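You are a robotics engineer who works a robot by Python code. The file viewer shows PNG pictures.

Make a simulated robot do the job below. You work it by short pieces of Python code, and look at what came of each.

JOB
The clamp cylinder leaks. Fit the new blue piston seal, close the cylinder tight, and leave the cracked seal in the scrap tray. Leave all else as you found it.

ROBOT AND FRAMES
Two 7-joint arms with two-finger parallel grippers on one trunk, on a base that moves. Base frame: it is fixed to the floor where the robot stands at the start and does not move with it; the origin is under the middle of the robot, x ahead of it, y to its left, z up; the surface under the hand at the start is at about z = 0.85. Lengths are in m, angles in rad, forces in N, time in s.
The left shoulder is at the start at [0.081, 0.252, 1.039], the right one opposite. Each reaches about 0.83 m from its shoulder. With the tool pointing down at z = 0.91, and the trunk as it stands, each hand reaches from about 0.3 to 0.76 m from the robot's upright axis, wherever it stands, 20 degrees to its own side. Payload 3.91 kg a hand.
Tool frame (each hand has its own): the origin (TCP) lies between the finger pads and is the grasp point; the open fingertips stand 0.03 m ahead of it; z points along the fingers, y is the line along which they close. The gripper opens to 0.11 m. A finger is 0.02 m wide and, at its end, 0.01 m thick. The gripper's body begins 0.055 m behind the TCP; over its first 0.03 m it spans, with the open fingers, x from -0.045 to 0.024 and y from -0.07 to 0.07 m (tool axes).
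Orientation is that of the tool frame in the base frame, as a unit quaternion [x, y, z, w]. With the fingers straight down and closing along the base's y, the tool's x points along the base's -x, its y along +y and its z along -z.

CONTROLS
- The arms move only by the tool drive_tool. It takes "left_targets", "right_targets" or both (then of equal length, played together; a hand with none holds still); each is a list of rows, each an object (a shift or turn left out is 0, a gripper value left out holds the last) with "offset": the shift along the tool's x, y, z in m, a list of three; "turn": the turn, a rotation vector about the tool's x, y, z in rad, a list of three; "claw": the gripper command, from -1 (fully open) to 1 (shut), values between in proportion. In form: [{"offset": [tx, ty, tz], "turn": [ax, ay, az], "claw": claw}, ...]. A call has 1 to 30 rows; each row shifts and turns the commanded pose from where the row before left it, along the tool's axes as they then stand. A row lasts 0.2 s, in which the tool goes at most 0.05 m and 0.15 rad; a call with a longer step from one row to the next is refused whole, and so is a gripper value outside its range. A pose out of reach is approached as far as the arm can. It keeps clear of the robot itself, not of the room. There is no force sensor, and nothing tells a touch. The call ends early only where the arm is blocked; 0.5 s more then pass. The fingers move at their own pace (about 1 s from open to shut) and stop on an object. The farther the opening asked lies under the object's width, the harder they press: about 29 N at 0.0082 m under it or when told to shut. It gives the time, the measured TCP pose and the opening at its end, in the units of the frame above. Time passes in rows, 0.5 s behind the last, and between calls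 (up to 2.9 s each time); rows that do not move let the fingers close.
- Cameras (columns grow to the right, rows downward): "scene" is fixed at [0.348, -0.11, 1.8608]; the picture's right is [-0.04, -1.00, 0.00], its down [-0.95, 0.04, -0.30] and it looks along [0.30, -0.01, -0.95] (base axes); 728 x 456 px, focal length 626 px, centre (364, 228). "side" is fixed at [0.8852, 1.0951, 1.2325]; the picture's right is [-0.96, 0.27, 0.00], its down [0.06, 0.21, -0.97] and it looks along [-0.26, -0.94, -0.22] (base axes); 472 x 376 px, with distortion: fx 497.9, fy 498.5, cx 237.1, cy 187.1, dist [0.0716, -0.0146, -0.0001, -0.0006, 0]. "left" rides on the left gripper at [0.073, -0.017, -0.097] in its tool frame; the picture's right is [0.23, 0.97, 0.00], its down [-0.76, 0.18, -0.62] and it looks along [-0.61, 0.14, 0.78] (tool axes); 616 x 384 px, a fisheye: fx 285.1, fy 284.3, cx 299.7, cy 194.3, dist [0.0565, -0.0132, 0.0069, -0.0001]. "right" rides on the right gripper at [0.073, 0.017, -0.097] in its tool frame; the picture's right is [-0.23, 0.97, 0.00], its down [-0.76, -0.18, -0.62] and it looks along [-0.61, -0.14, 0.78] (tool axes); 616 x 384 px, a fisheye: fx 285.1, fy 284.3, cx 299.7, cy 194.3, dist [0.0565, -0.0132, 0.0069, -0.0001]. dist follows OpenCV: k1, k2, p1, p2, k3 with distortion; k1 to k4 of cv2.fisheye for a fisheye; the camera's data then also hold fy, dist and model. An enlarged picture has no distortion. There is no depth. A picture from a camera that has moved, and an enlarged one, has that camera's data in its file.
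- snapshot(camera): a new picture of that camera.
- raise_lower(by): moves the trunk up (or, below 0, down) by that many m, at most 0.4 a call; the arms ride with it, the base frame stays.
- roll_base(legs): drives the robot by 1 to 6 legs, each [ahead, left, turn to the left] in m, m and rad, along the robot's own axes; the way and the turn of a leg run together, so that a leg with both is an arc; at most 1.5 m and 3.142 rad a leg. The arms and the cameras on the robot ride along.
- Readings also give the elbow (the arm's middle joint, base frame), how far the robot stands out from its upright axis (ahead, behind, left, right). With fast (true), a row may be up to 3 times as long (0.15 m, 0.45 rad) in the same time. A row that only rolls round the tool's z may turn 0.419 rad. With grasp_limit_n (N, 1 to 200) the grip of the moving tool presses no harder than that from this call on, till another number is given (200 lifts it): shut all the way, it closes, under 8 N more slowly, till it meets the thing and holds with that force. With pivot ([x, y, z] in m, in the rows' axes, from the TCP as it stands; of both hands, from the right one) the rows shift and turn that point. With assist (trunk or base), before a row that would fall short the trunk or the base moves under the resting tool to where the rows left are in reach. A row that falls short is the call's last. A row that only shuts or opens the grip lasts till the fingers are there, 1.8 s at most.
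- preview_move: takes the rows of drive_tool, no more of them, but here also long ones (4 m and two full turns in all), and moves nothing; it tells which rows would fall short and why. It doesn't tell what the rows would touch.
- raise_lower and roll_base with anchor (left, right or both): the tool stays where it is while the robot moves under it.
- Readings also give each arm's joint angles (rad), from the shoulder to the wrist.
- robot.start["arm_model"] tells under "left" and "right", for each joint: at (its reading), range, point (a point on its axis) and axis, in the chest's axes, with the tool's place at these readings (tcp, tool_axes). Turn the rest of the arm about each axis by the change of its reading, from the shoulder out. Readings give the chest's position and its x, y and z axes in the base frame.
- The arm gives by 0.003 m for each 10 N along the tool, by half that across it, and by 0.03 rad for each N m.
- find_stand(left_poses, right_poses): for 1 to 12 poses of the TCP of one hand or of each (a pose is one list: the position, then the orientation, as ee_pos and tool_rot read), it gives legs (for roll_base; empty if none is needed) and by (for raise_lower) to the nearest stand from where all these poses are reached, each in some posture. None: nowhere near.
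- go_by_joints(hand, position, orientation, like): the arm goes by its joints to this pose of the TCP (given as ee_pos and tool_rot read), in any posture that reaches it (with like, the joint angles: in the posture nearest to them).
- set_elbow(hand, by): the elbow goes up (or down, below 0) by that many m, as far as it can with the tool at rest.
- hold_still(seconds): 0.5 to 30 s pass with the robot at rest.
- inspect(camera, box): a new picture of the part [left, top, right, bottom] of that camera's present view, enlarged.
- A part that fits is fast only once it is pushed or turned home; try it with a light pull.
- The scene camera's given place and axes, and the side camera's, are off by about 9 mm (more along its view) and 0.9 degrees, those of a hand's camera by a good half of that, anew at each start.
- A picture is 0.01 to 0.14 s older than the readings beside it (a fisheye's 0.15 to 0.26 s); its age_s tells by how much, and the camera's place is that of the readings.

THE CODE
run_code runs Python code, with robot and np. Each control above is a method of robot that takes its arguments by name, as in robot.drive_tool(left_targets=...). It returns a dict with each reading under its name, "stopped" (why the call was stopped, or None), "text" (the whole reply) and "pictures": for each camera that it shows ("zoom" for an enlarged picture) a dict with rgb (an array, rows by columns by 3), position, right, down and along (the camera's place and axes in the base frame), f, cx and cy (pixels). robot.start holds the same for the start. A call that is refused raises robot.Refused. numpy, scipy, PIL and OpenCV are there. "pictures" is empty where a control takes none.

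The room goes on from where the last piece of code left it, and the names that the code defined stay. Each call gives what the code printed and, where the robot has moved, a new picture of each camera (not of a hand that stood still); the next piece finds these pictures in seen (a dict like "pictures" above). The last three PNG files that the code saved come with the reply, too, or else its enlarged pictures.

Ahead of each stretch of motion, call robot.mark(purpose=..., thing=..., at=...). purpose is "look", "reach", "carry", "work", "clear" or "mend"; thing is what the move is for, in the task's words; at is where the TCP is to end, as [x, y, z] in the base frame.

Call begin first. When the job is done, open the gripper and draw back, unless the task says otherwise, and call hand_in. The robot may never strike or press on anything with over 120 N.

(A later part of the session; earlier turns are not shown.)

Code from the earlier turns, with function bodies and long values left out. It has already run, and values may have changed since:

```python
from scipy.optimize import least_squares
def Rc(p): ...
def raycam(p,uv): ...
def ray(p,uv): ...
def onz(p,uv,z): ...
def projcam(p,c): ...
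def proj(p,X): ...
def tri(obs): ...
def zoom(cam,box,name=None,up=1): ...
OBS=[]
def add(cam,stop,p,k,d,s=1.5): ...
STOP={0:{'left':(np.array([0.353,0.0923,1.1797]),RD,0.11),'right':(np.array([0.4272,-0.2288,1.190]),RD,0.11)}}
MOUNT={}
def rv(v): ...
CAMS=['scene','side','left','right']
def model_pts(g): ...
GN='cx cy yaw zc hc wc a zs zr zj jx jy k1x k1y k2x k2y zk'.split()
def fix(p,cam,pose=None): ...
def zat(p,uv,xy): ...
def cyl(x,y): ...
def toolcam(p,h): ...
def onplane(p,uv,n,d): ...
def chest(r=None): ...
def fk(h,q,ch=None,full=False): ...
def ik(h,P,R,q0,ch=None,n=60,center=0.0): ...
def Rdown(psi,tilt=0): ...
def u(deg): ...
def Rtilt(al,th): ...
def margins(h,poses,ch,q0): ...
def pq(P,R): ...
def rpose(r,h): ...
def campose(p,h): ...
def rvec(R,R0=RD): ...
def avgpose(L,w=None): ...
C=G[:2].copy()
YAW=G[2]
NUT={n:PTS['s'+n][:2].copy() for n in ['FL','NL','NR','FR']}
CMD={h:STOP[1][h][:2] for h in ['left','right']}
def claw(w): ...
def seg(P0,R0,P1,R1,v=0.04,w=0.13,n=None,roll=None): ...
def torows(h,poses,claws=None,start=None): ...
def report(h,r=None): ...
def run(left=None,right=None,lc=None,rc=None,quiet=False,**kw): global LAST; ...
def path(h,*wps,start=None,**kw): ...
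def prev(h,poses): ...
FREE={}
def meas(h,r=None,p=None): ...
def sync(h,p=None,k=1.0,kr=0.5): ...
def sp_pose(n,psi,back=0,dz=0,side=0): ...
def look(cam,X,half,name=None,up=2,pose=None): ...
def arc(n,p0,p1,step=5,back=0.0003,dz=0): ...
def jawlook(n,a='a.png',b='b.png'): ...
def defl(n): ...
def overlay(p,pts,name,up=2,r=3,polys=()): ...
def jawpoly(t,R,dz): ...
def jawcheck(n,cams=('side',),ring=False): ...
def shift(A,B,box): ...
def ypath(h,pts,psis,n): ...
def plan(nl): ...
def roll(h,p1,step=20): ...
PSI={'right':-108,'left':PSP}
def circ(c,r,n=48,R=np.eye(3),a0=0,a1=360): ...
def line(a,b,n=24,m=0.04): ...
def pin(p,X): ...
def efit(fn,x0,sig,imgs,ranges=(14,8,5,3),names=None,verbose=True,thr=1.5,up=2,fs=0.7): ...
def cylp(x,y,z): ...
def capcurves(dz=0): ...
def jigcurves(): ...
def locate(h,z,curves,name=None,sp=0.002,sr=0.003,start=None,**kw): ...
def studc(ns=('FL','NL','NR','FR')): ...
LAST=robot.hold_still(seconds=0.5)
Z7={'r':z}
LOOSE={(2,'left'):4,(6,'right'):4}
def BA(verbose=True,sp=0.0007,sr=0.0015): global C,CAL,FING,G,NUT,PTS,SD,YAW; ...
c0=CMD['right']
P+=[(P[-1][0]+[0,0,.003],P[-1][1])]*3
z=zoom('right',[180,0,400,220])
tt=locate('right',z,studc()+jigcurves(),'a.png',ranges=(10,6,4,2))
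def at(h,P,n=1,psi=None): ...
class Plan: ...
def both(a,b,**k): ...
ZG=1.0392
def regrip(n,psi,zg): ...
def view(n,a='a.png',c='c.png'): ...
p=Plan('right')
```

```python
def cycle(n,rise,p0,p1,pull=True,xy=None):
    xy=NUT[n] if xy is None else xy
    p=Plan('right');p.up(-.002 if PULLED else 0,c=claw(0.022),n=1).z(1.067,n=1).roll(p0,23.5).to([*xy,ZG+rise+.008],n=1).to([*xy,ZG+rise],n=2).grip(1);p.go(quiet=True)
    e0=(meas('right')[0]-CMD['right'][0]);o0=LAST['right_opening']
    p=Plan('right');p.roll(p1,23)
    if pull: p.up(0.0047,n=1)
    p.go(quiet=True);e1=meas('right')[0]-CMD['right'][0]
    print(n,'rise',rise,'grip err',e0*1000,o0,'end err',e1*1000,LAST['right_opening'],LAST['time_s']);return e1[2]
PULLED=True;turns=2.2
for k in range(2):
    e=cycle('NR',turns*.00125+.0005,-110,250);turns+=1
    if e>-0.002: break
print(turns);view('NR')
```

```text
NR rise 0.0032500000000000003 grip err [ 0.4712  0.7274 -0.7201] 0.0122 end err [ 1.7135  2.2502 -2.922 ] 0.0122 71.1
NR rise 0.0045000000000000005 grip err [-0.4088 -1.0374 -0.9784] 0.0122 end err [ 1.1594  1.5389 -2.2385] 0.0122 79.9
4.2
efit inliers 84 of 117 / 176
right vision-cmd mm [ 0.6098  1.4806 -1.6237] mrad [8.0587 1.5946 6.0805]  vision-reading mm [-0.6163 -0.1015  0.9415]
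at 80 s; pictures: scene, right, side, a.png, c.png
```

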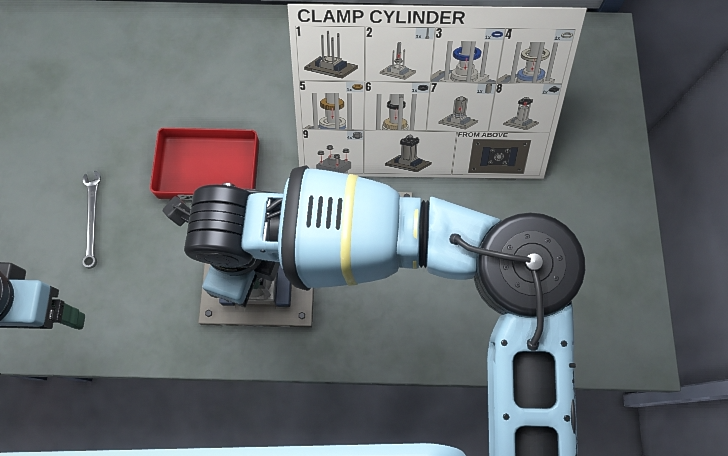

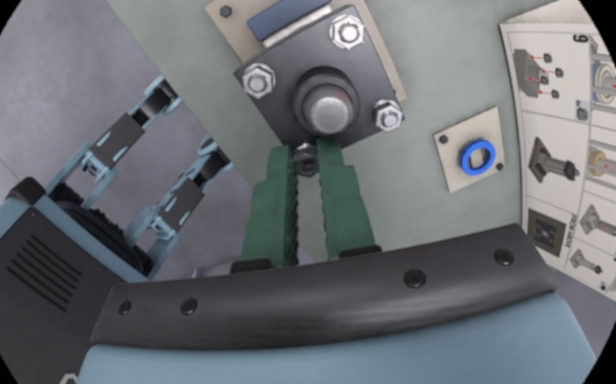

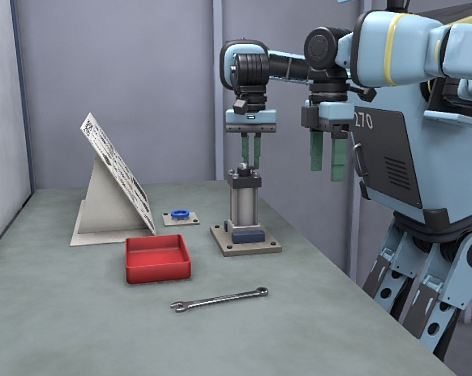

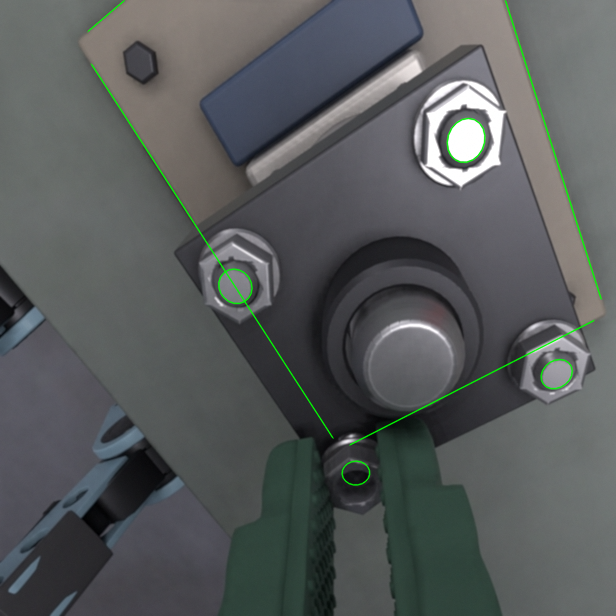

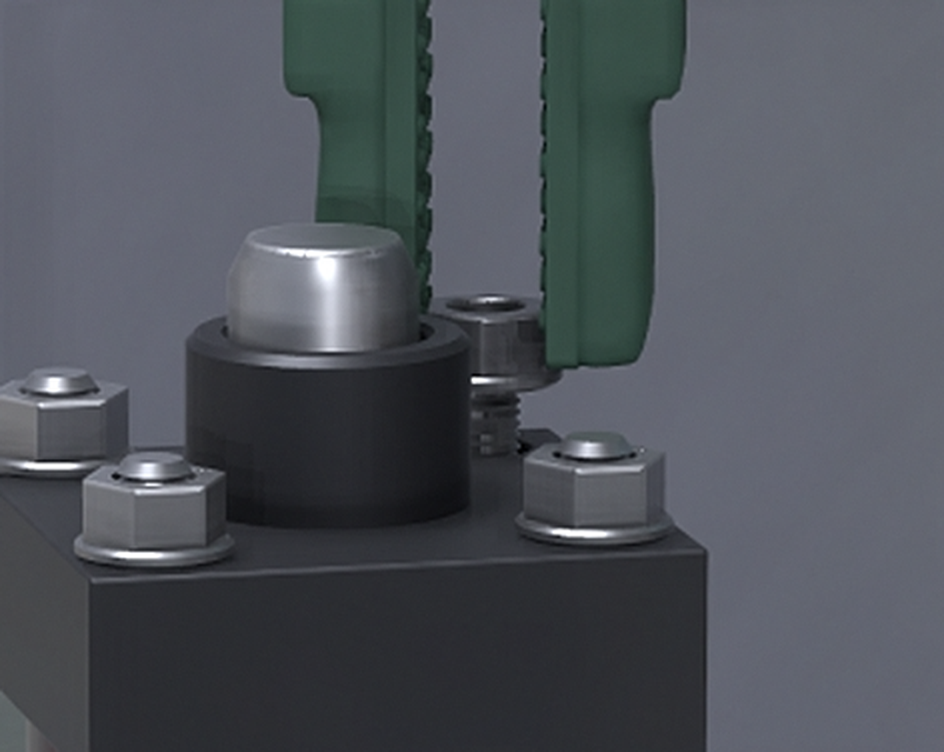

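```python
PARK={'NR':np.array([0.48,-0.185]),'FR':np.array([0.48,-0.145]),'NL':np.array([0.48,-0.105]),'FL':np.array([0.48,-0.065])}
robot.mark(purpose='carry',thing='near-right nut to the bench',at=[*map(float,PARK['NR']),0.884])
p=Plan('right');p.up(0.008,n=2).z(1.075,n=1).wait();p.go()
tt=view('NR')
Zn=zoom('right',[265,120,345,200],'b.png',2)
```

```text
right t=81.1 cmd=[0.5576 0.0254 1.075 ] err_mm=[-0.7011  0.8163 -1.5624] rot_mrad=[-2.5  0.4  3.4] open=0.0122 q=[ 2.084  0.159 -1.663  1.648  1.772 -1.499 -2.897] stopped=None
efit inliers 86 of 103 / 176
right vision-cmd mm [-1.5041 -0.0108 -1.2326] mrad [-1.519   0.0114  4.3162]  vision-reading mm [-1.114  -0.5922  0.379 ]
at 81 s; pictures: scene, right, side, a.png, c.png, b.png
```

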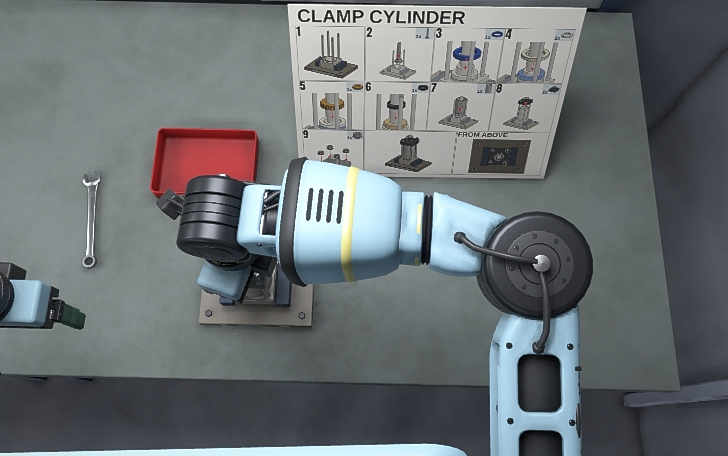

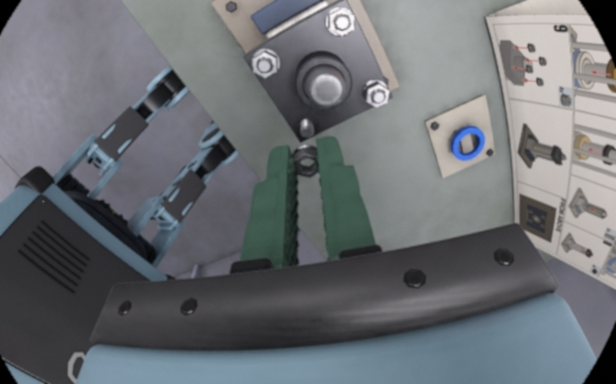

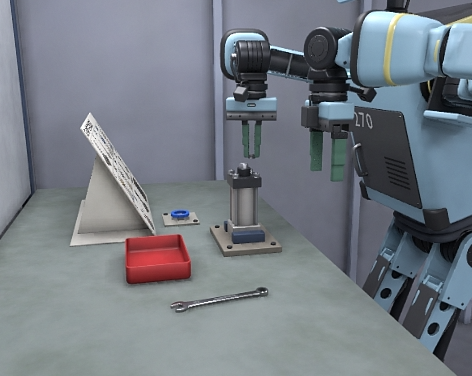

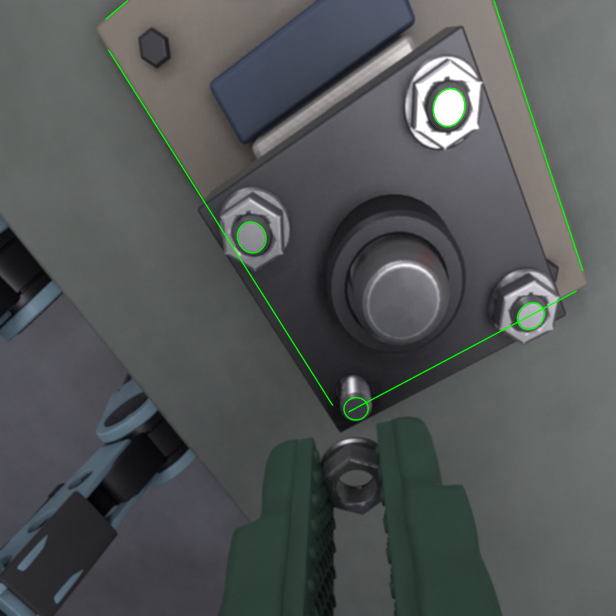

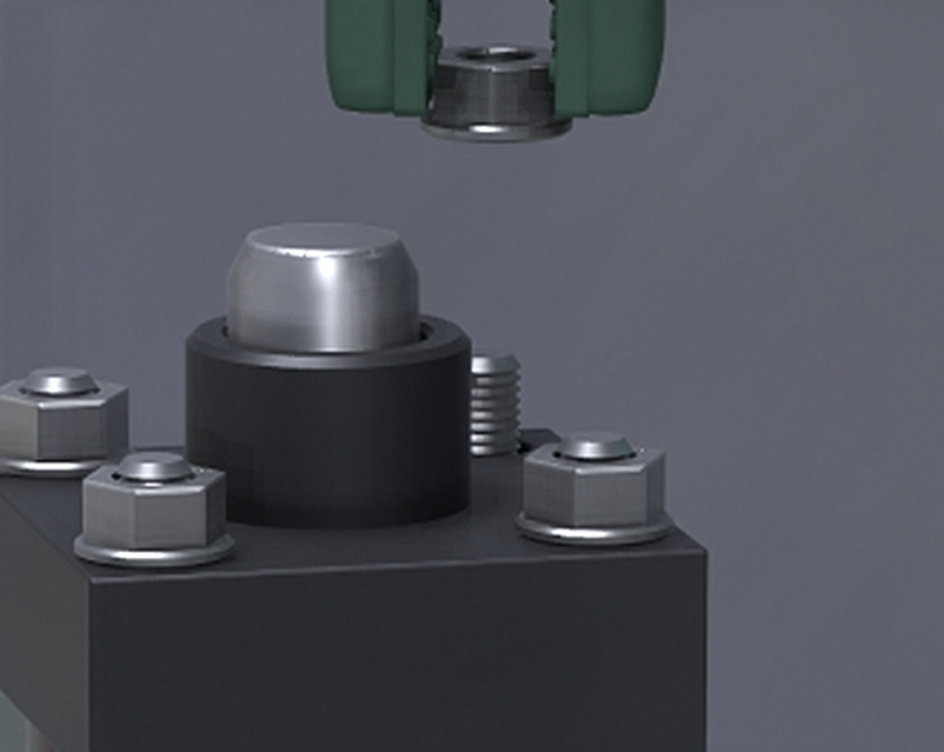

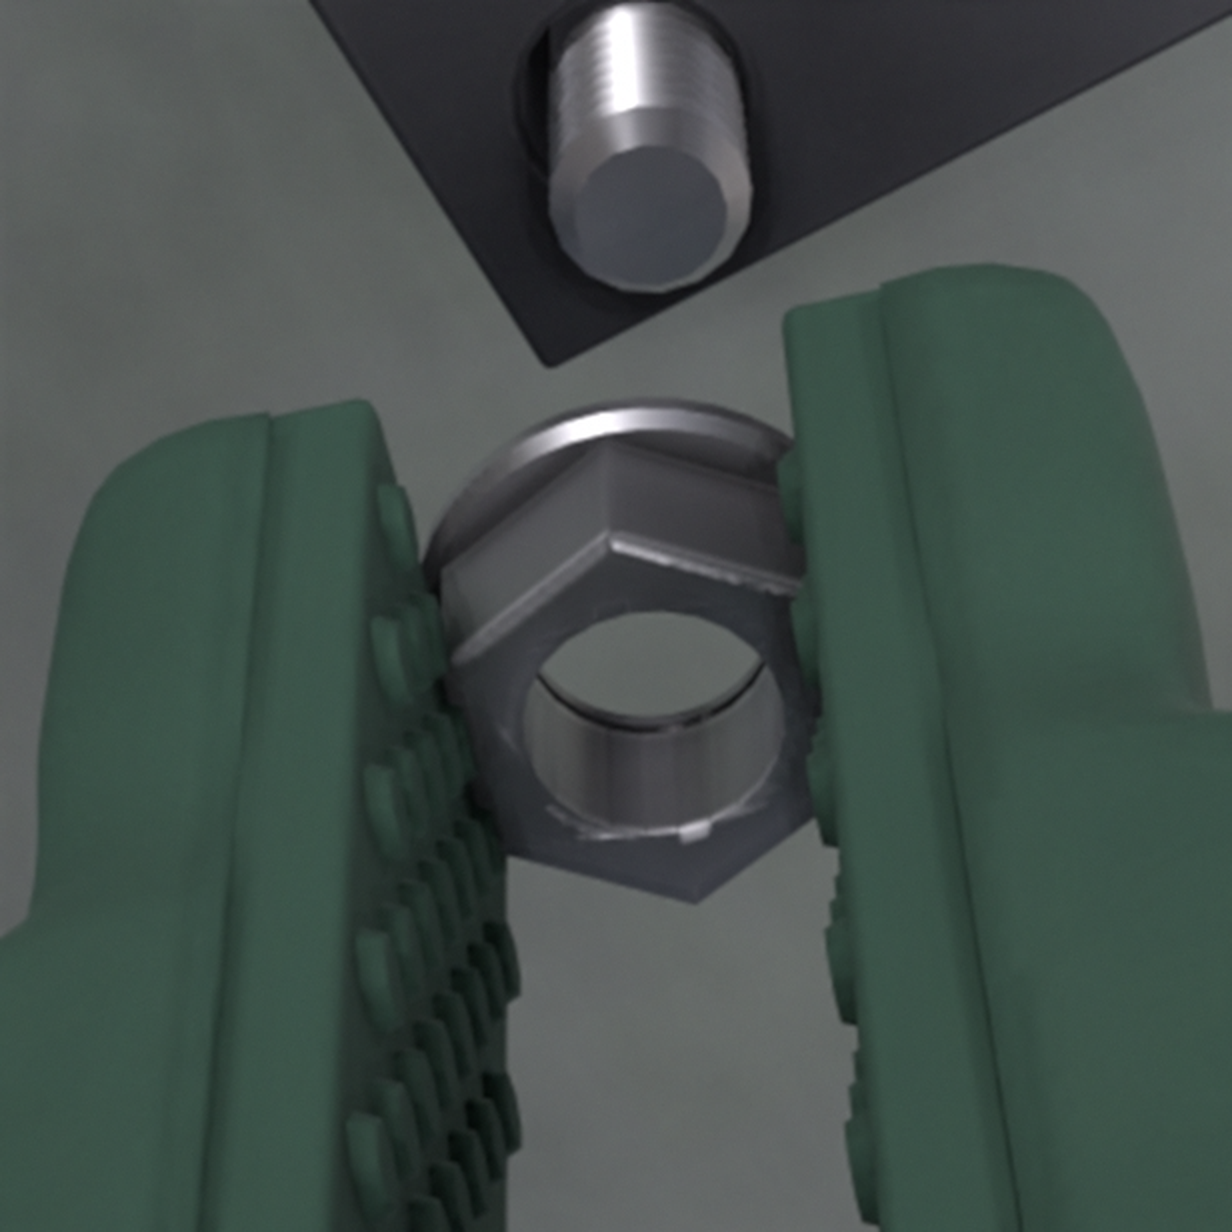

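```python
CMD['right']=(CMD['right'][0]+[-0.0007,0.0002,-0.001],CMD['right'][1])
ZT=0.8508
def park_nut(n,psi):
    p=Plan('right');xy=PARK[n];ps=p.psi
    mid=np.r_[xy+[0.01,0.025],1.03]
    p.yaw_to(mid,ps+(psi-ps)*.45).yaw_to([*xy,0.905],psi).z(ZT+0.036,n=1).z(ZT+0.0317,n=1).wait().grip(claw(0.024));return p
p=park_nut('NR',180);prev('right',p.P);p.go()
Za=zoom('right',[255,110,355,210],'a.png',1)
robot.mark(purpose='reach',thing='far-right nut',at=[*map(float,NUT['FR']),1.039])
p=Plan('right');p.up(0.03,n=1).yaw_to([0.52,-0.10,1.06],120,c=claw(.022)).yaw_to([*NUT['FR'],1.07],70).roll(-62.7,23.5).wait();prev('right',p.P);p.go()
print([l for l in LAST['text'].split('\n') if 'allow' in l])
tt=view('FR',a='b.png',c=None);print(tt[1].T@(PTS['sFR']-tt[0]))
Zp=look('scene',np.r_[PARK['NR'],ZT],.06,'c.png',1)
```

```text
right preview: every row is in reach
right t=84.4 cmd=[ 0.48   -0.185   0.8825] err_mm=[ 1.1809 -0.7547  0.5999] rot_mrad=[2.  0.2 5.7] open=0.0242 q=[ 1.803  0.782 -1.977  2.185  1.255 -1.232 -1.682] stopped=None
right preview: every row is in reach
right t=89.3 cmd=[0.604  0.0232 1.07  ] err_mm=[1.0439 1.0307 0.2708] rot_mrad=[-0.4  2.5 -0.7] open=0.022 q=[ 2.253  0.087 -1.911  1.461  1.986 -1.328  2.347] stopped=None
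["right joints allow a turn about the tool's z of: [0.698, -5.411]"]
efit inliers 51 of 88 / 176
right vision-cmd mm [ 0.4111 -0.0117  0.1643] mrad [-2.022   4.0307  8.2067]  vision-reading mm [-0.9218 -0.2207 -0.3017]
[ 0.0002 -0.0001  0.0542]
at 89 s; pictures: scene, right, side, a.png, b.png, c.png
```

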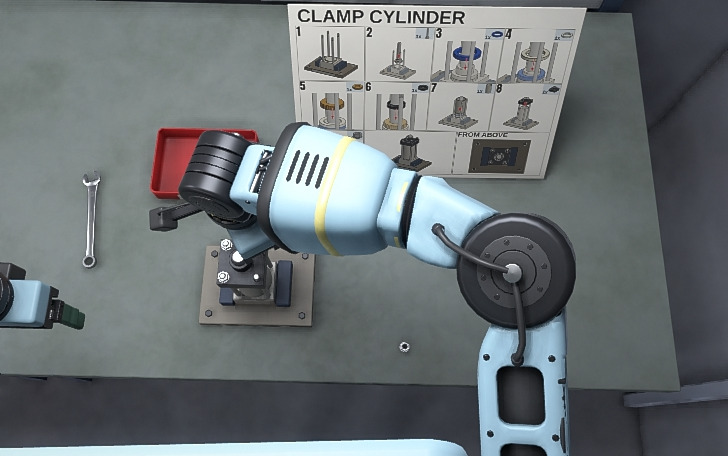

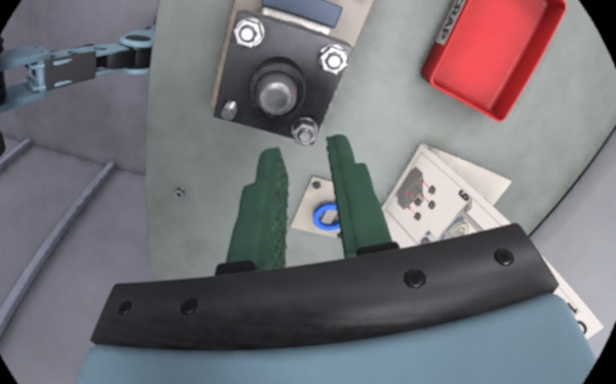

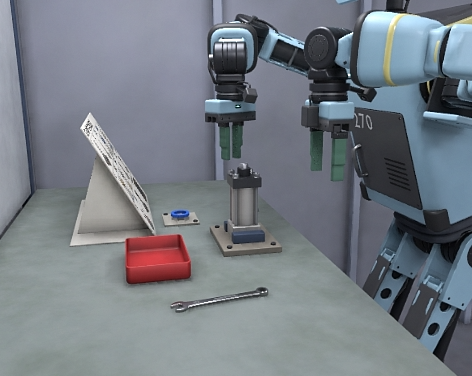

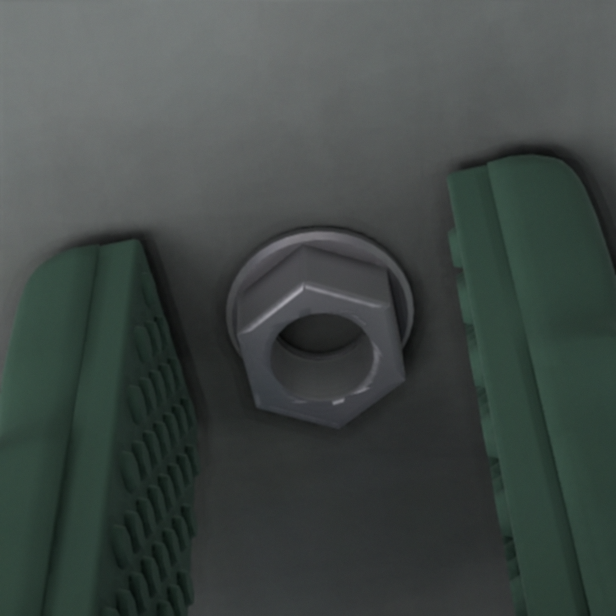

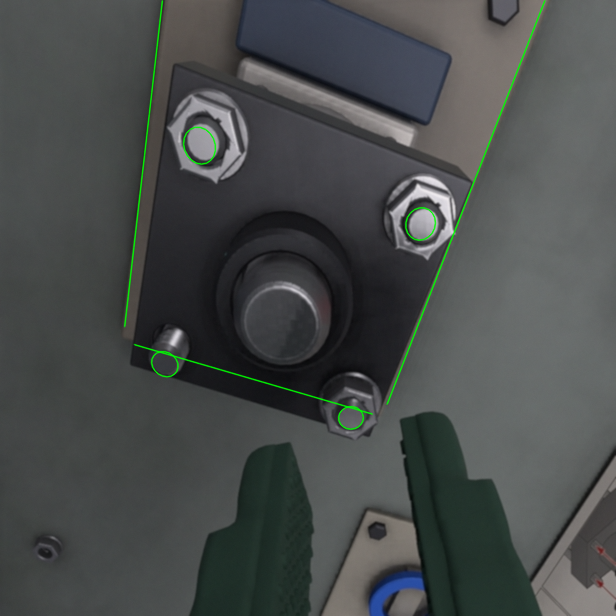

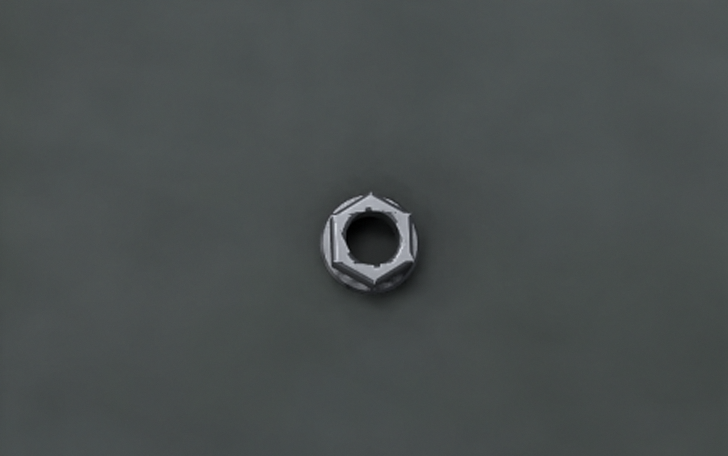

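```python
def stroke_plan(n,rise,p0,p1,first=False,pulled=False,wo=0.022):
    p=Plan('right');xy=NUT[n]
    if not first:
        p.up(-.002 if pulled else 0,c=claw(0.0157),n=1).wait().z(1.067,n=1).roll(p0,23.5,c=claw(wo))
    p.to([*xy,ZG+rise+.008],n=2 if first else 1).to([*xy,ZG+rise],n=2).grip(1);return p
def unscrew(n,rise,p0,p1,first=False,pulled=False,pull=False):
    p=stroke_plan(n,rise,p0,p1,first,pulled);p.go(quiet=True)
    e0=(meas('right')[0]-CMD['right'][0]);o0=LAST['right_opening']
    assert 0.0110<o0<0.0152,o0
    p=Plan('right');p.roll(p1,23)
    if pull: p.up(0.0047,n=1).wait()
    p.go(quiet=True);e1=meas('right')[0]-CMD['right'][0]
    print(n,'rise',round(rise,4),'grip err',e0*1000,o0,'end err',e1*1000,LAST['right_opening'],LAST['time_s']);return e1[2]-e0[2]
robot.mark(purpose='work',thing='far-right nut, unscrew',at=[*map(float,NUT['FR']),1.043])
unscrew('FR',0.0001,-62.7,222,first=True)
unscrew('FR',0.0012,-78,222)
unscrew('FR',0.0022,-78,222,pull=True)
tt=view('FR')
```

```text
FR rise 0.0001 grip err [ 1.2994  0.7192 -1.0892] 0.0124 end err [0.852  0.0662 0.6176] 0.0123 94.0
FR rise 0.0012 grip err [ 0.4309 -0.6447  0.1309] 0.0123 end err [1.2906 0.2833 1.4902] 0.0123 101.9
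FR rise 0.0022 grip err [-0.1     1.7526  0.3925] 0.0123 end err [ 0.8499  0.2934 -3.1125] 0.0123 109.8
efit inliers 102 of 126 / 176
right vision-cmd mm [ 0.926   0.2984 -2.834 ] mrad [ 3.2322  1.9933 -7.8663]  vision-reading mm [-0.2519 -0.362   0.08  ]
at 110 s; pictures: scene, right, side, a.png, c.png
```

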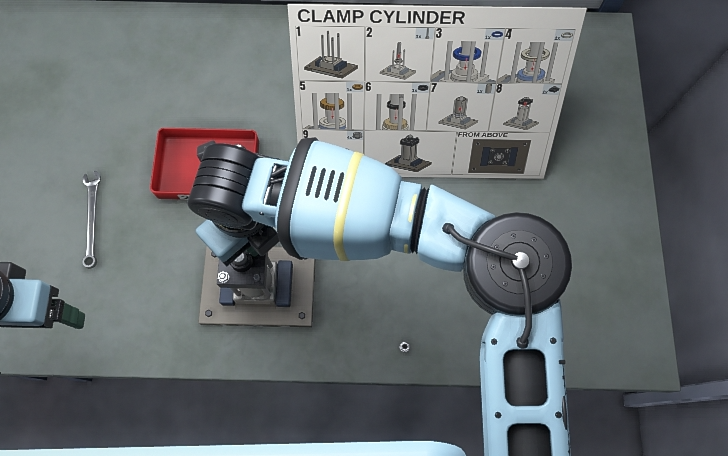

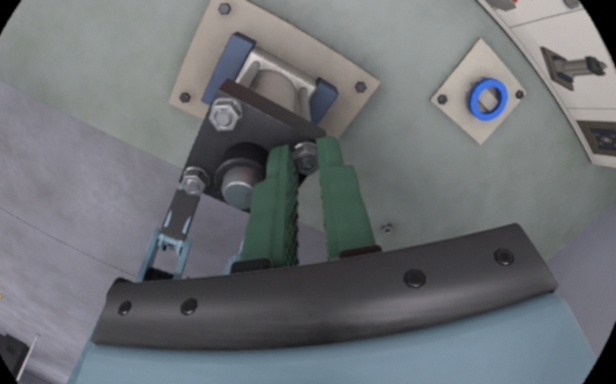

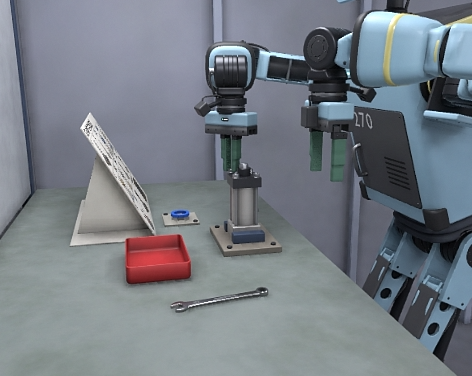

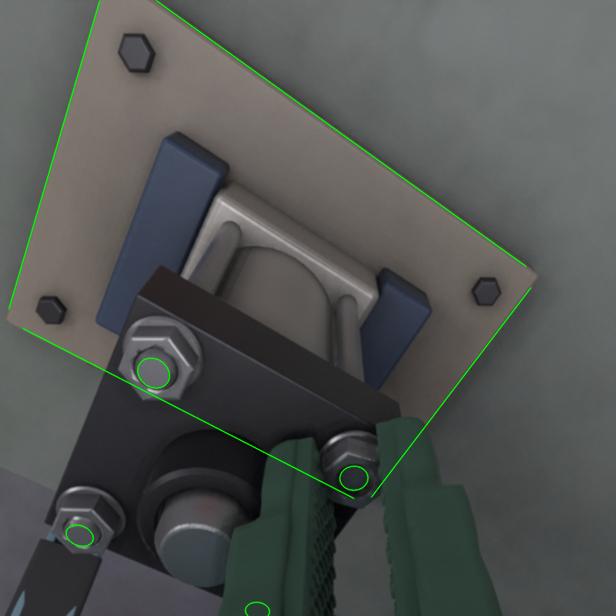

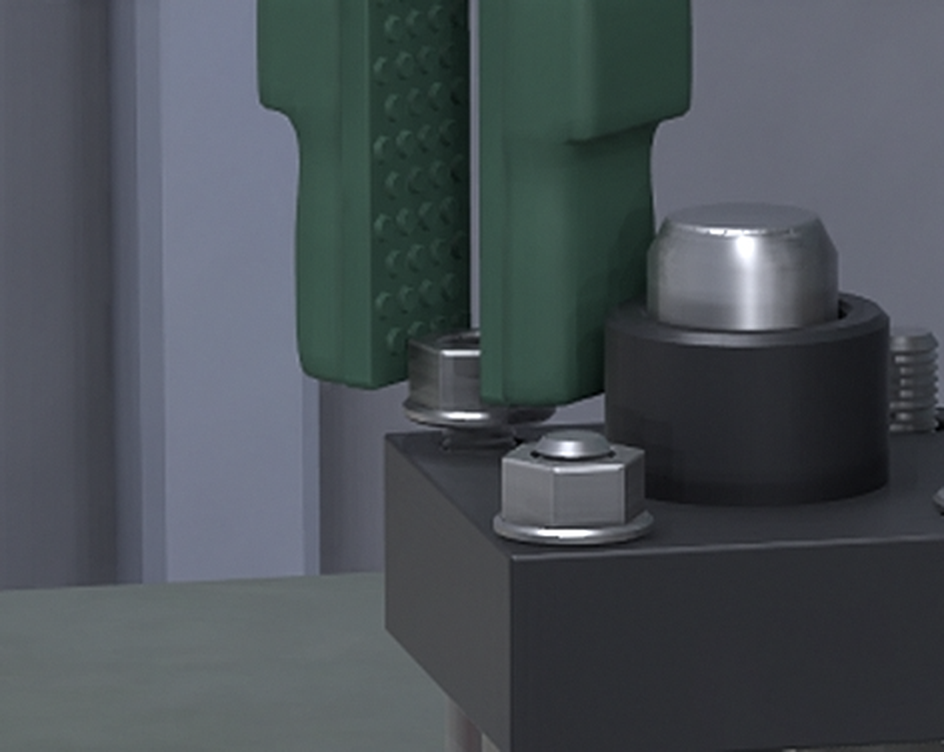

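```python
unscrew('FR',0.0033,-78,244,pulled=True,pull=True)
tt=view('FR')
```

```text
FR rise 0.0033 grip err [ 0.3469 -0.1092  0.4209] 0.012 end err [ 0.903   0.8123 -3.1781] 0.012 117.7
efit inliers 103 of 122 / 176
right vision-cmd mm [ 0.6698  0.5584 -2.9634] mrad [ 3.1224  1.4087 -3.7985]  vision-reading mm [-0.182  -0.0549  0.4995]
at 118 s; pictures: scene, right, side, a.png, c.png
```

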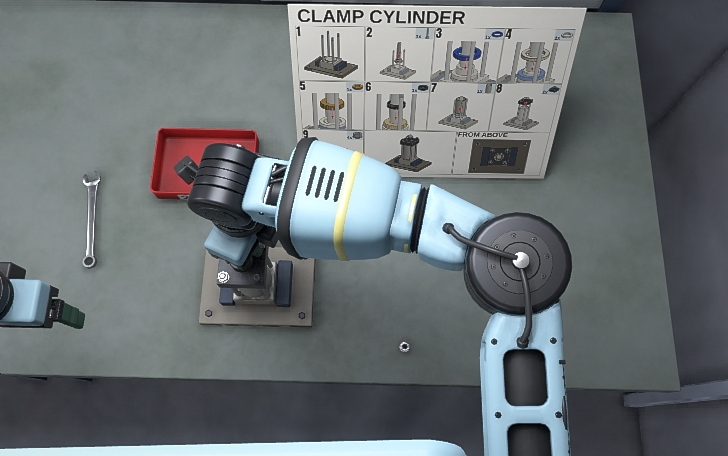

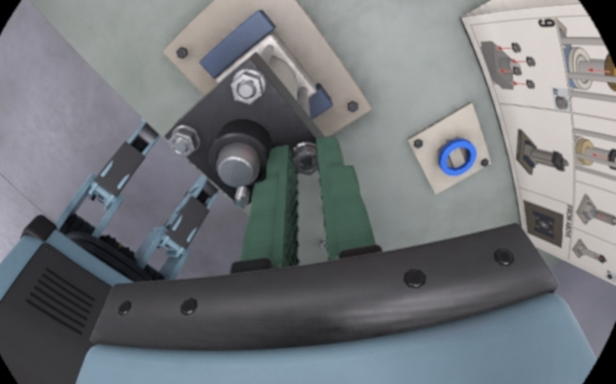

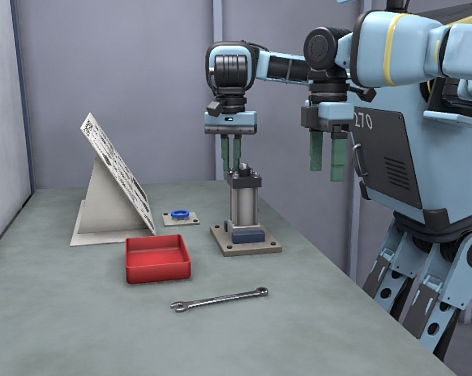

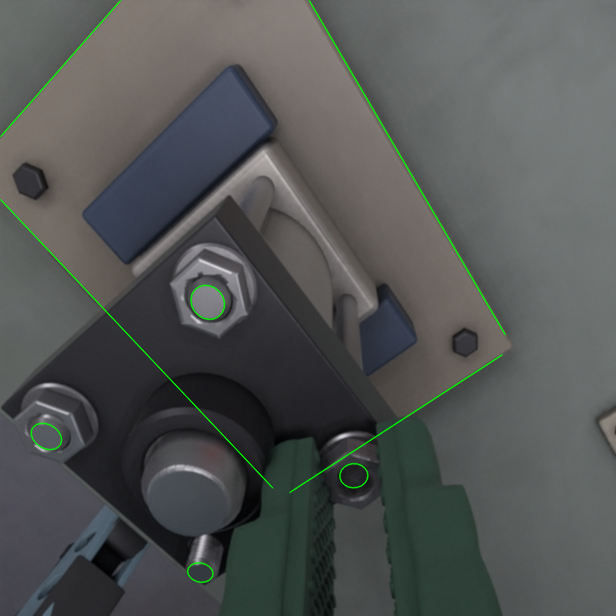

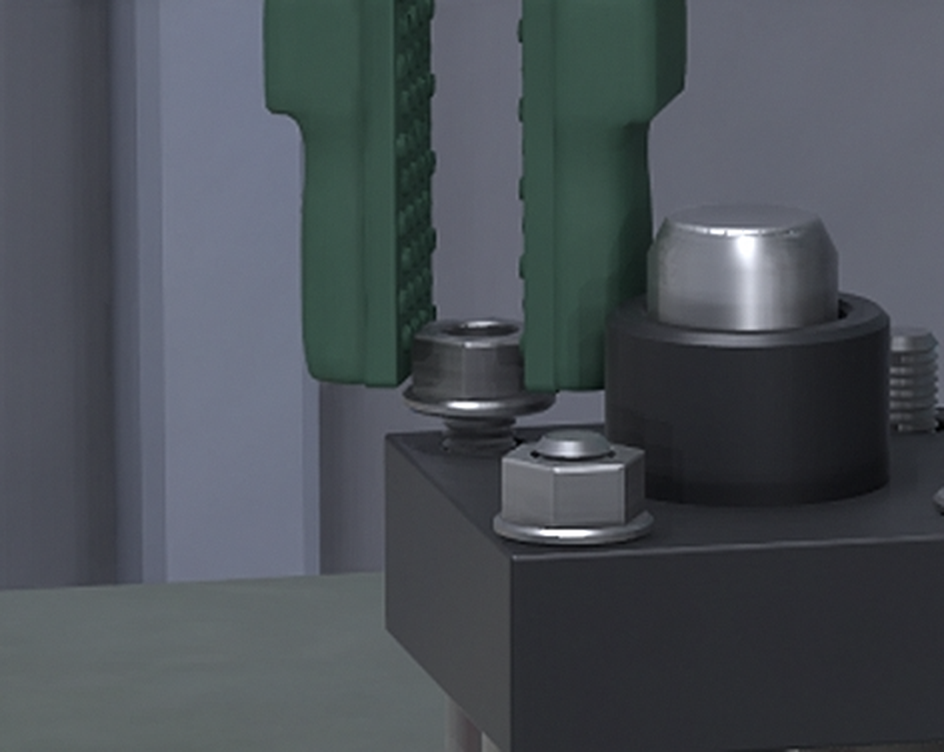

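```python
d=unscrew('FR',0.0044,-56,184,pulled=True,pull=True);print(d)
tt=view('FR')
```

```text
FR rise 0.0044 grip err [ 1.4843  0.0604 -0.0212] 0.012 end err [0.8021 0.157  0.0233] 0.012 125.2
4.443649246366199e-05
efit inliers 89 of 106 / 176
right vision-cmd mm [-0.2048 -0.8356 -1.2142] mrad [5.89   4.1367 0.0565]  vision-reading mm [-1.0116 -0.5882 -1.8346]
at 125 s; pictures: scene, right, side, a.png, c.png
```

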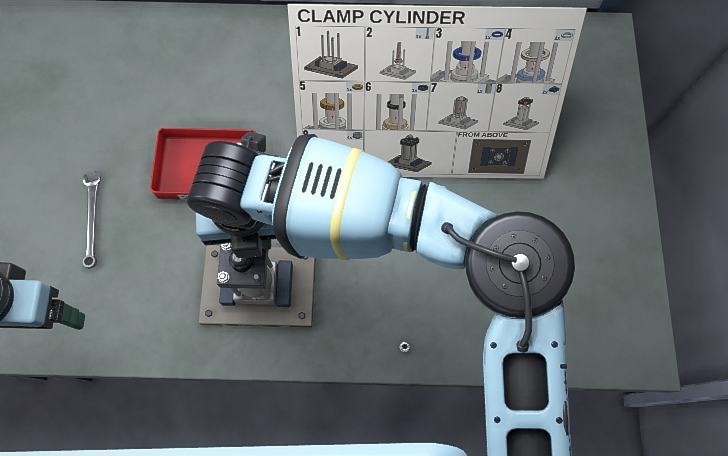

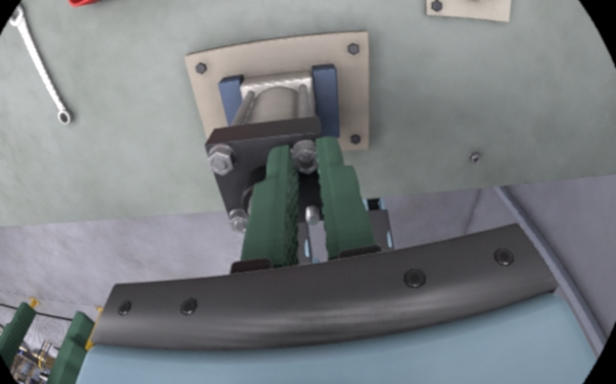

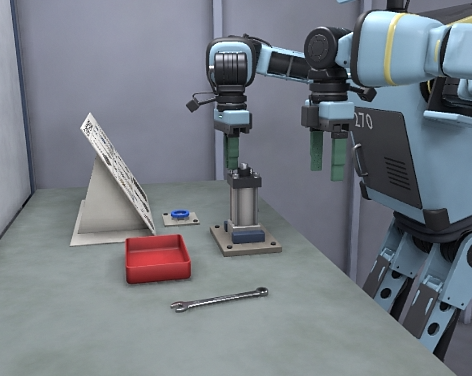

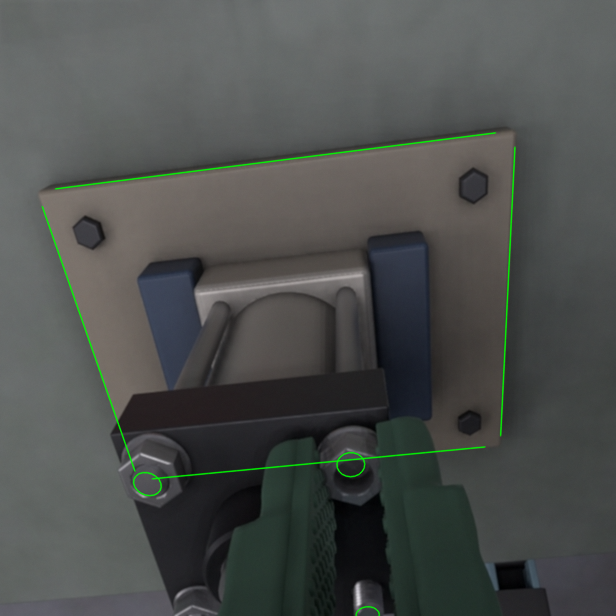

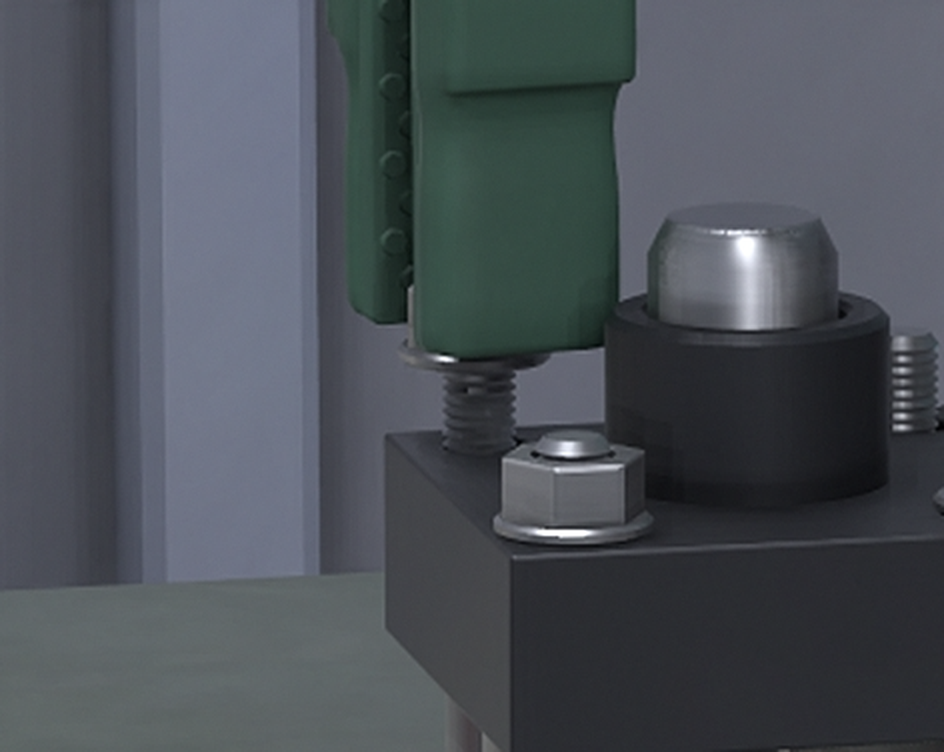

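```python
PARKPSI={'NR':180}
def carry_nut(n,psi):
    robot.mark(purpose='carry',thing='nut to the bench',at=[*map(float,PARK[n]),0.883])
    p=Plan('right');p.up(0.008,n=2).z(1.076,n=1);xy=PARK[n];ps=p.psi
    p.yaw_to(np.r_[xy+[0.01,0.015],1.06],ps+(psi-ps)*.5).yaw_to([*xy,0.905],psi).z(ZT+0.036,n=1).z(ZT+0.0318,n=1).wait().grip(claw(0.024))
    p.go();PARKPSI[n]=psi
    return zoom('right',[255,110,355,210],'a.png',1)
def to_nut(n,psi,nm):
    robot.mark(purpose='reach',thing=nm,at=[*map(float,NUT[n]),1.039])
    p=Plan('right');ps=p.psi;x0=p.cur[0];p.up(0.03,n=1).yaw_to([x0[0]+.015,x0[1]+.02,1.07],ps-50,c=claw(.022)).yaw_to([*NUT[n],1.07],ps-100).roll(psi,23.5).wait();p.go()
    print([l for l in LAST['text'].split('\n') if 'allow' in l])
    tt=view(n,a='b.png',c=None);print('stud in tool',tt[1].T@(PTS['s'+n]-tt[0]));return tt
carry_nut('FR',120)
tt=to_nut('NL',-62.7,'near-left nut')
```

```text
right t=128.6 cmd=[ 0.48   -0.145   0.8826] err_mm=[ 0.3305 -0.3301  1.0558] rot_mrad=[-0.3 -0.1  0.1] open=0.0242 q=[ 1.899  0.613 -2.086  2.154  1.295 -1.148 -0.503] stopped=None
right t=133.1 cmd=[0.5598 0.0719 1.07  ] err_mm=[-0.4839  0.6814 -0.012 ] rot_mrad=[-1.4  5.3 -1.3] open=0.0222 q=[ 2.358 -0.052 -1.979  1.499  2.112 -1.225  2.445] stopped=None
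["right joints allow a turn about the tool's z of: [0.698, -5.585]"]
efit inliers 110 of 118 / 176
right vision-cmd mm [-1.2892  0.0146  1.6268] mrad [-5.4285  2.4812 -4.3756]  vision-reading mm [-1.0688 -0.6337  1.7604]
stud in tool [-0.0004  0.0014  0.0557]
at 133 s; pictures: scene, right, side, a.png, b.png
```

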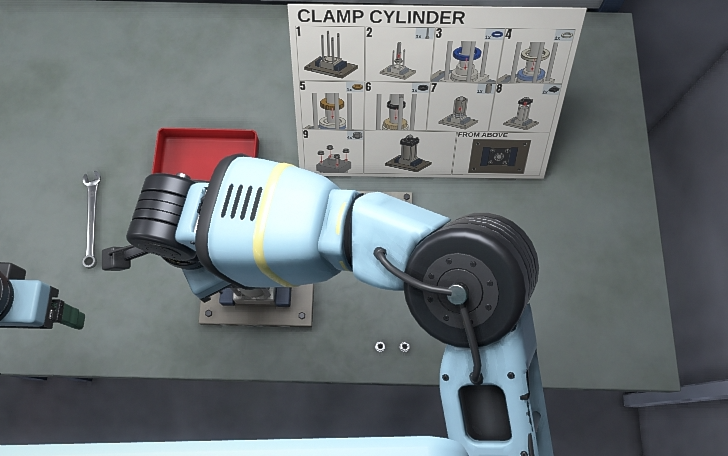

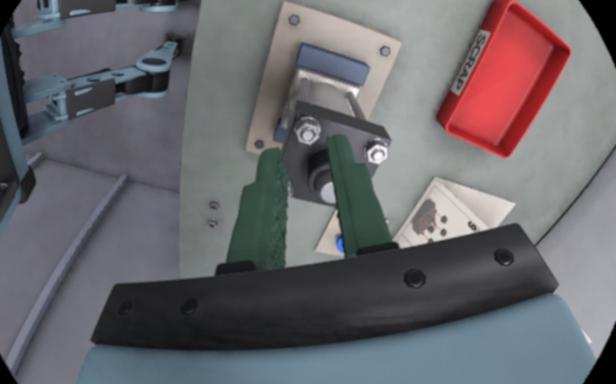

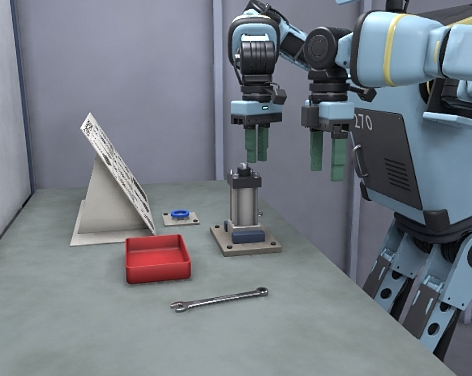

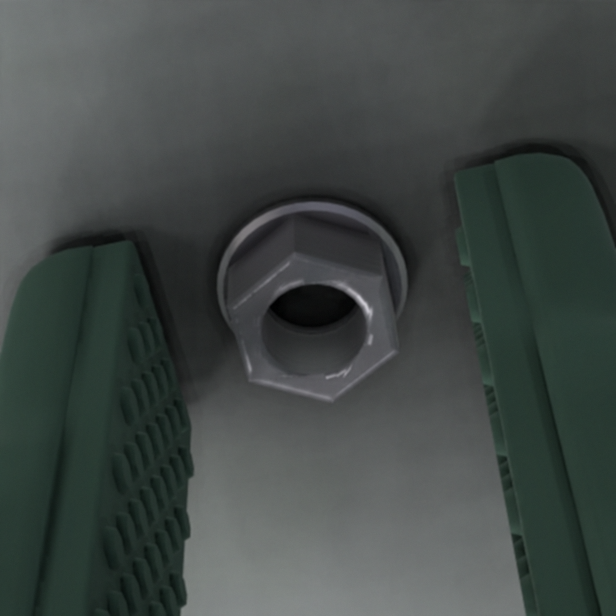

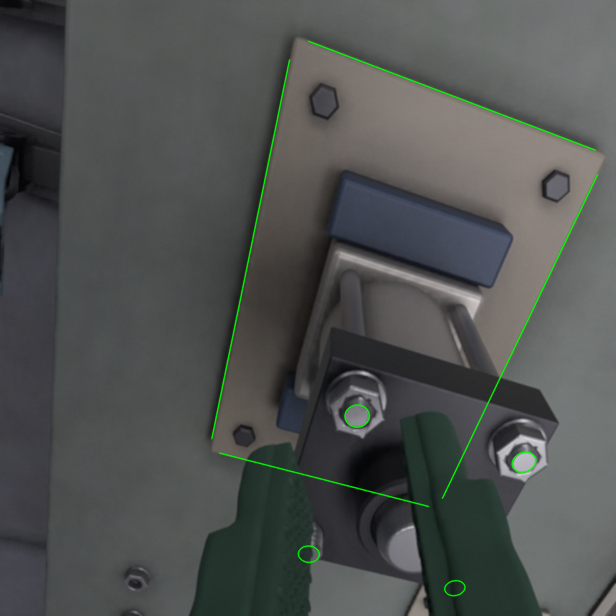

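```python
CMD['right']=(CMD['right'][0]+[-0.0005,0,0.0005],CMD['right'][1])
robot.mark(purpose='work',thing='near-left nut, unscrew',at=[*map(float,NUT['NL']),1.044])
unscrew('NL',0.0,-62.7,222,first=True)
unscrew('NL',0.0011,-78,222)
unscrew('NL',0.0021,-78,222)
unscrew('NL',0.0031,-78,222)
d=unscrew('NL',0.0042,-78,190,pull=True);print(d)
tt=view('NL')
```

```text
NL rise 0.0 grip err [0.2719 0.2867 0.1457] 0.0121 end err [ 0.1231 -0.785   0.3242] 0.0121 137.8
NL rise 0.0011 grip err [ 1.0227  0.1018 -0.9115] 0.0121 end err [ 0.4632 -0.9098  0.2724] 0.0121 145.9
NL rise 0.0021 grip err [-0.2214  0.7614 -0.4016] 0.0121 end err [-1.308   0.0117  0.5202] 0.0121 153.7
NL rise 0.0031 grip err [ 0.2204  0.5395 -0.0911] 0.0121 end err [0.0155 0.6204 1.2149] 0.0121 162.1
NL rise 0.0042 grip err [ 0.2456 -1.1102 -0.0067] 0.0121 end err [ 1.3639 -1.2763 -1.1746] 0.012 170.1
-0.0011678969492834312
efit inliers 82 of 92 / 176
right vision-cmd mm [ 0.3361 -0.1061 -1.9574] mrad [ 6.9261 -0.7955 -0.1483]  vision-reading mm [-1.6236  0.117  -0.8035]
at 170 s; pictures: scene, right, side, a.png, c.png
```

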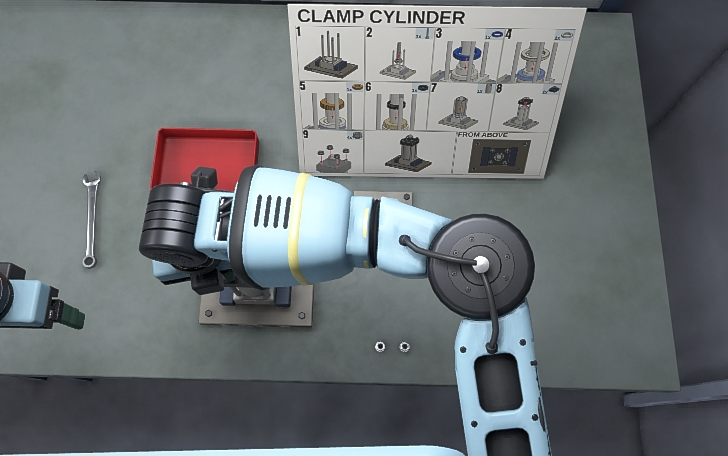

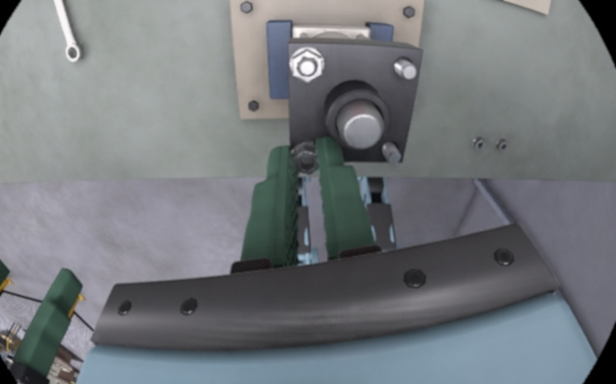

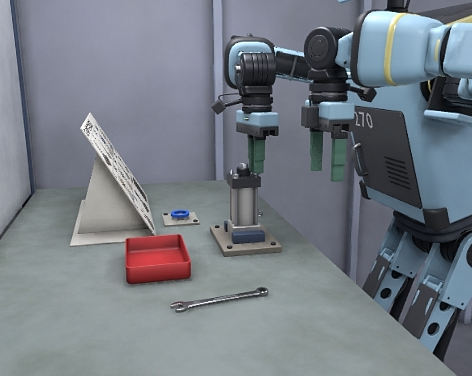

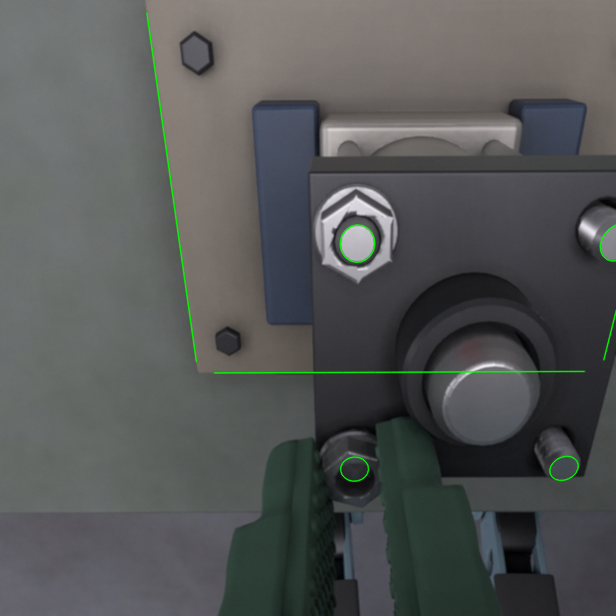

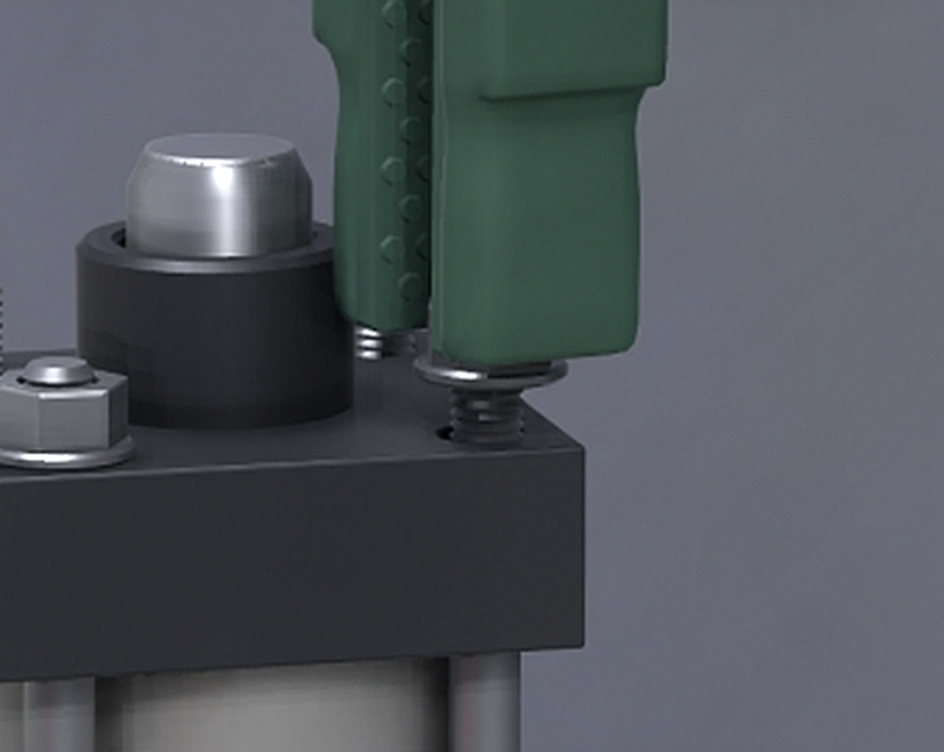

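```python
robot.mark(purpose='carry',thing='near-left nut to the bench',at=[*map(float,PARK['NL']),0.883])
p=Plan('right');p.up(0.005,n=2);p.go()
look('side',np.r_[NUT['NL'],1.012],.05,'c.png',2);
e=meas('right')[0]-CMD['right'][0]
```

```text
right t=171.0 cmd=[0.5598 0.0719 1.0531] err_mm=[-0.8581 -0.7592  0.5552] rot_mrad=[ 1.9 -1.9 -0.4] open=0.012 q=[ 2.072  0.017 -1.714  1.511  1.777 -1.445 -1.852] stopped=None
at 171 s; pictures: scene, right, side, c.png
```

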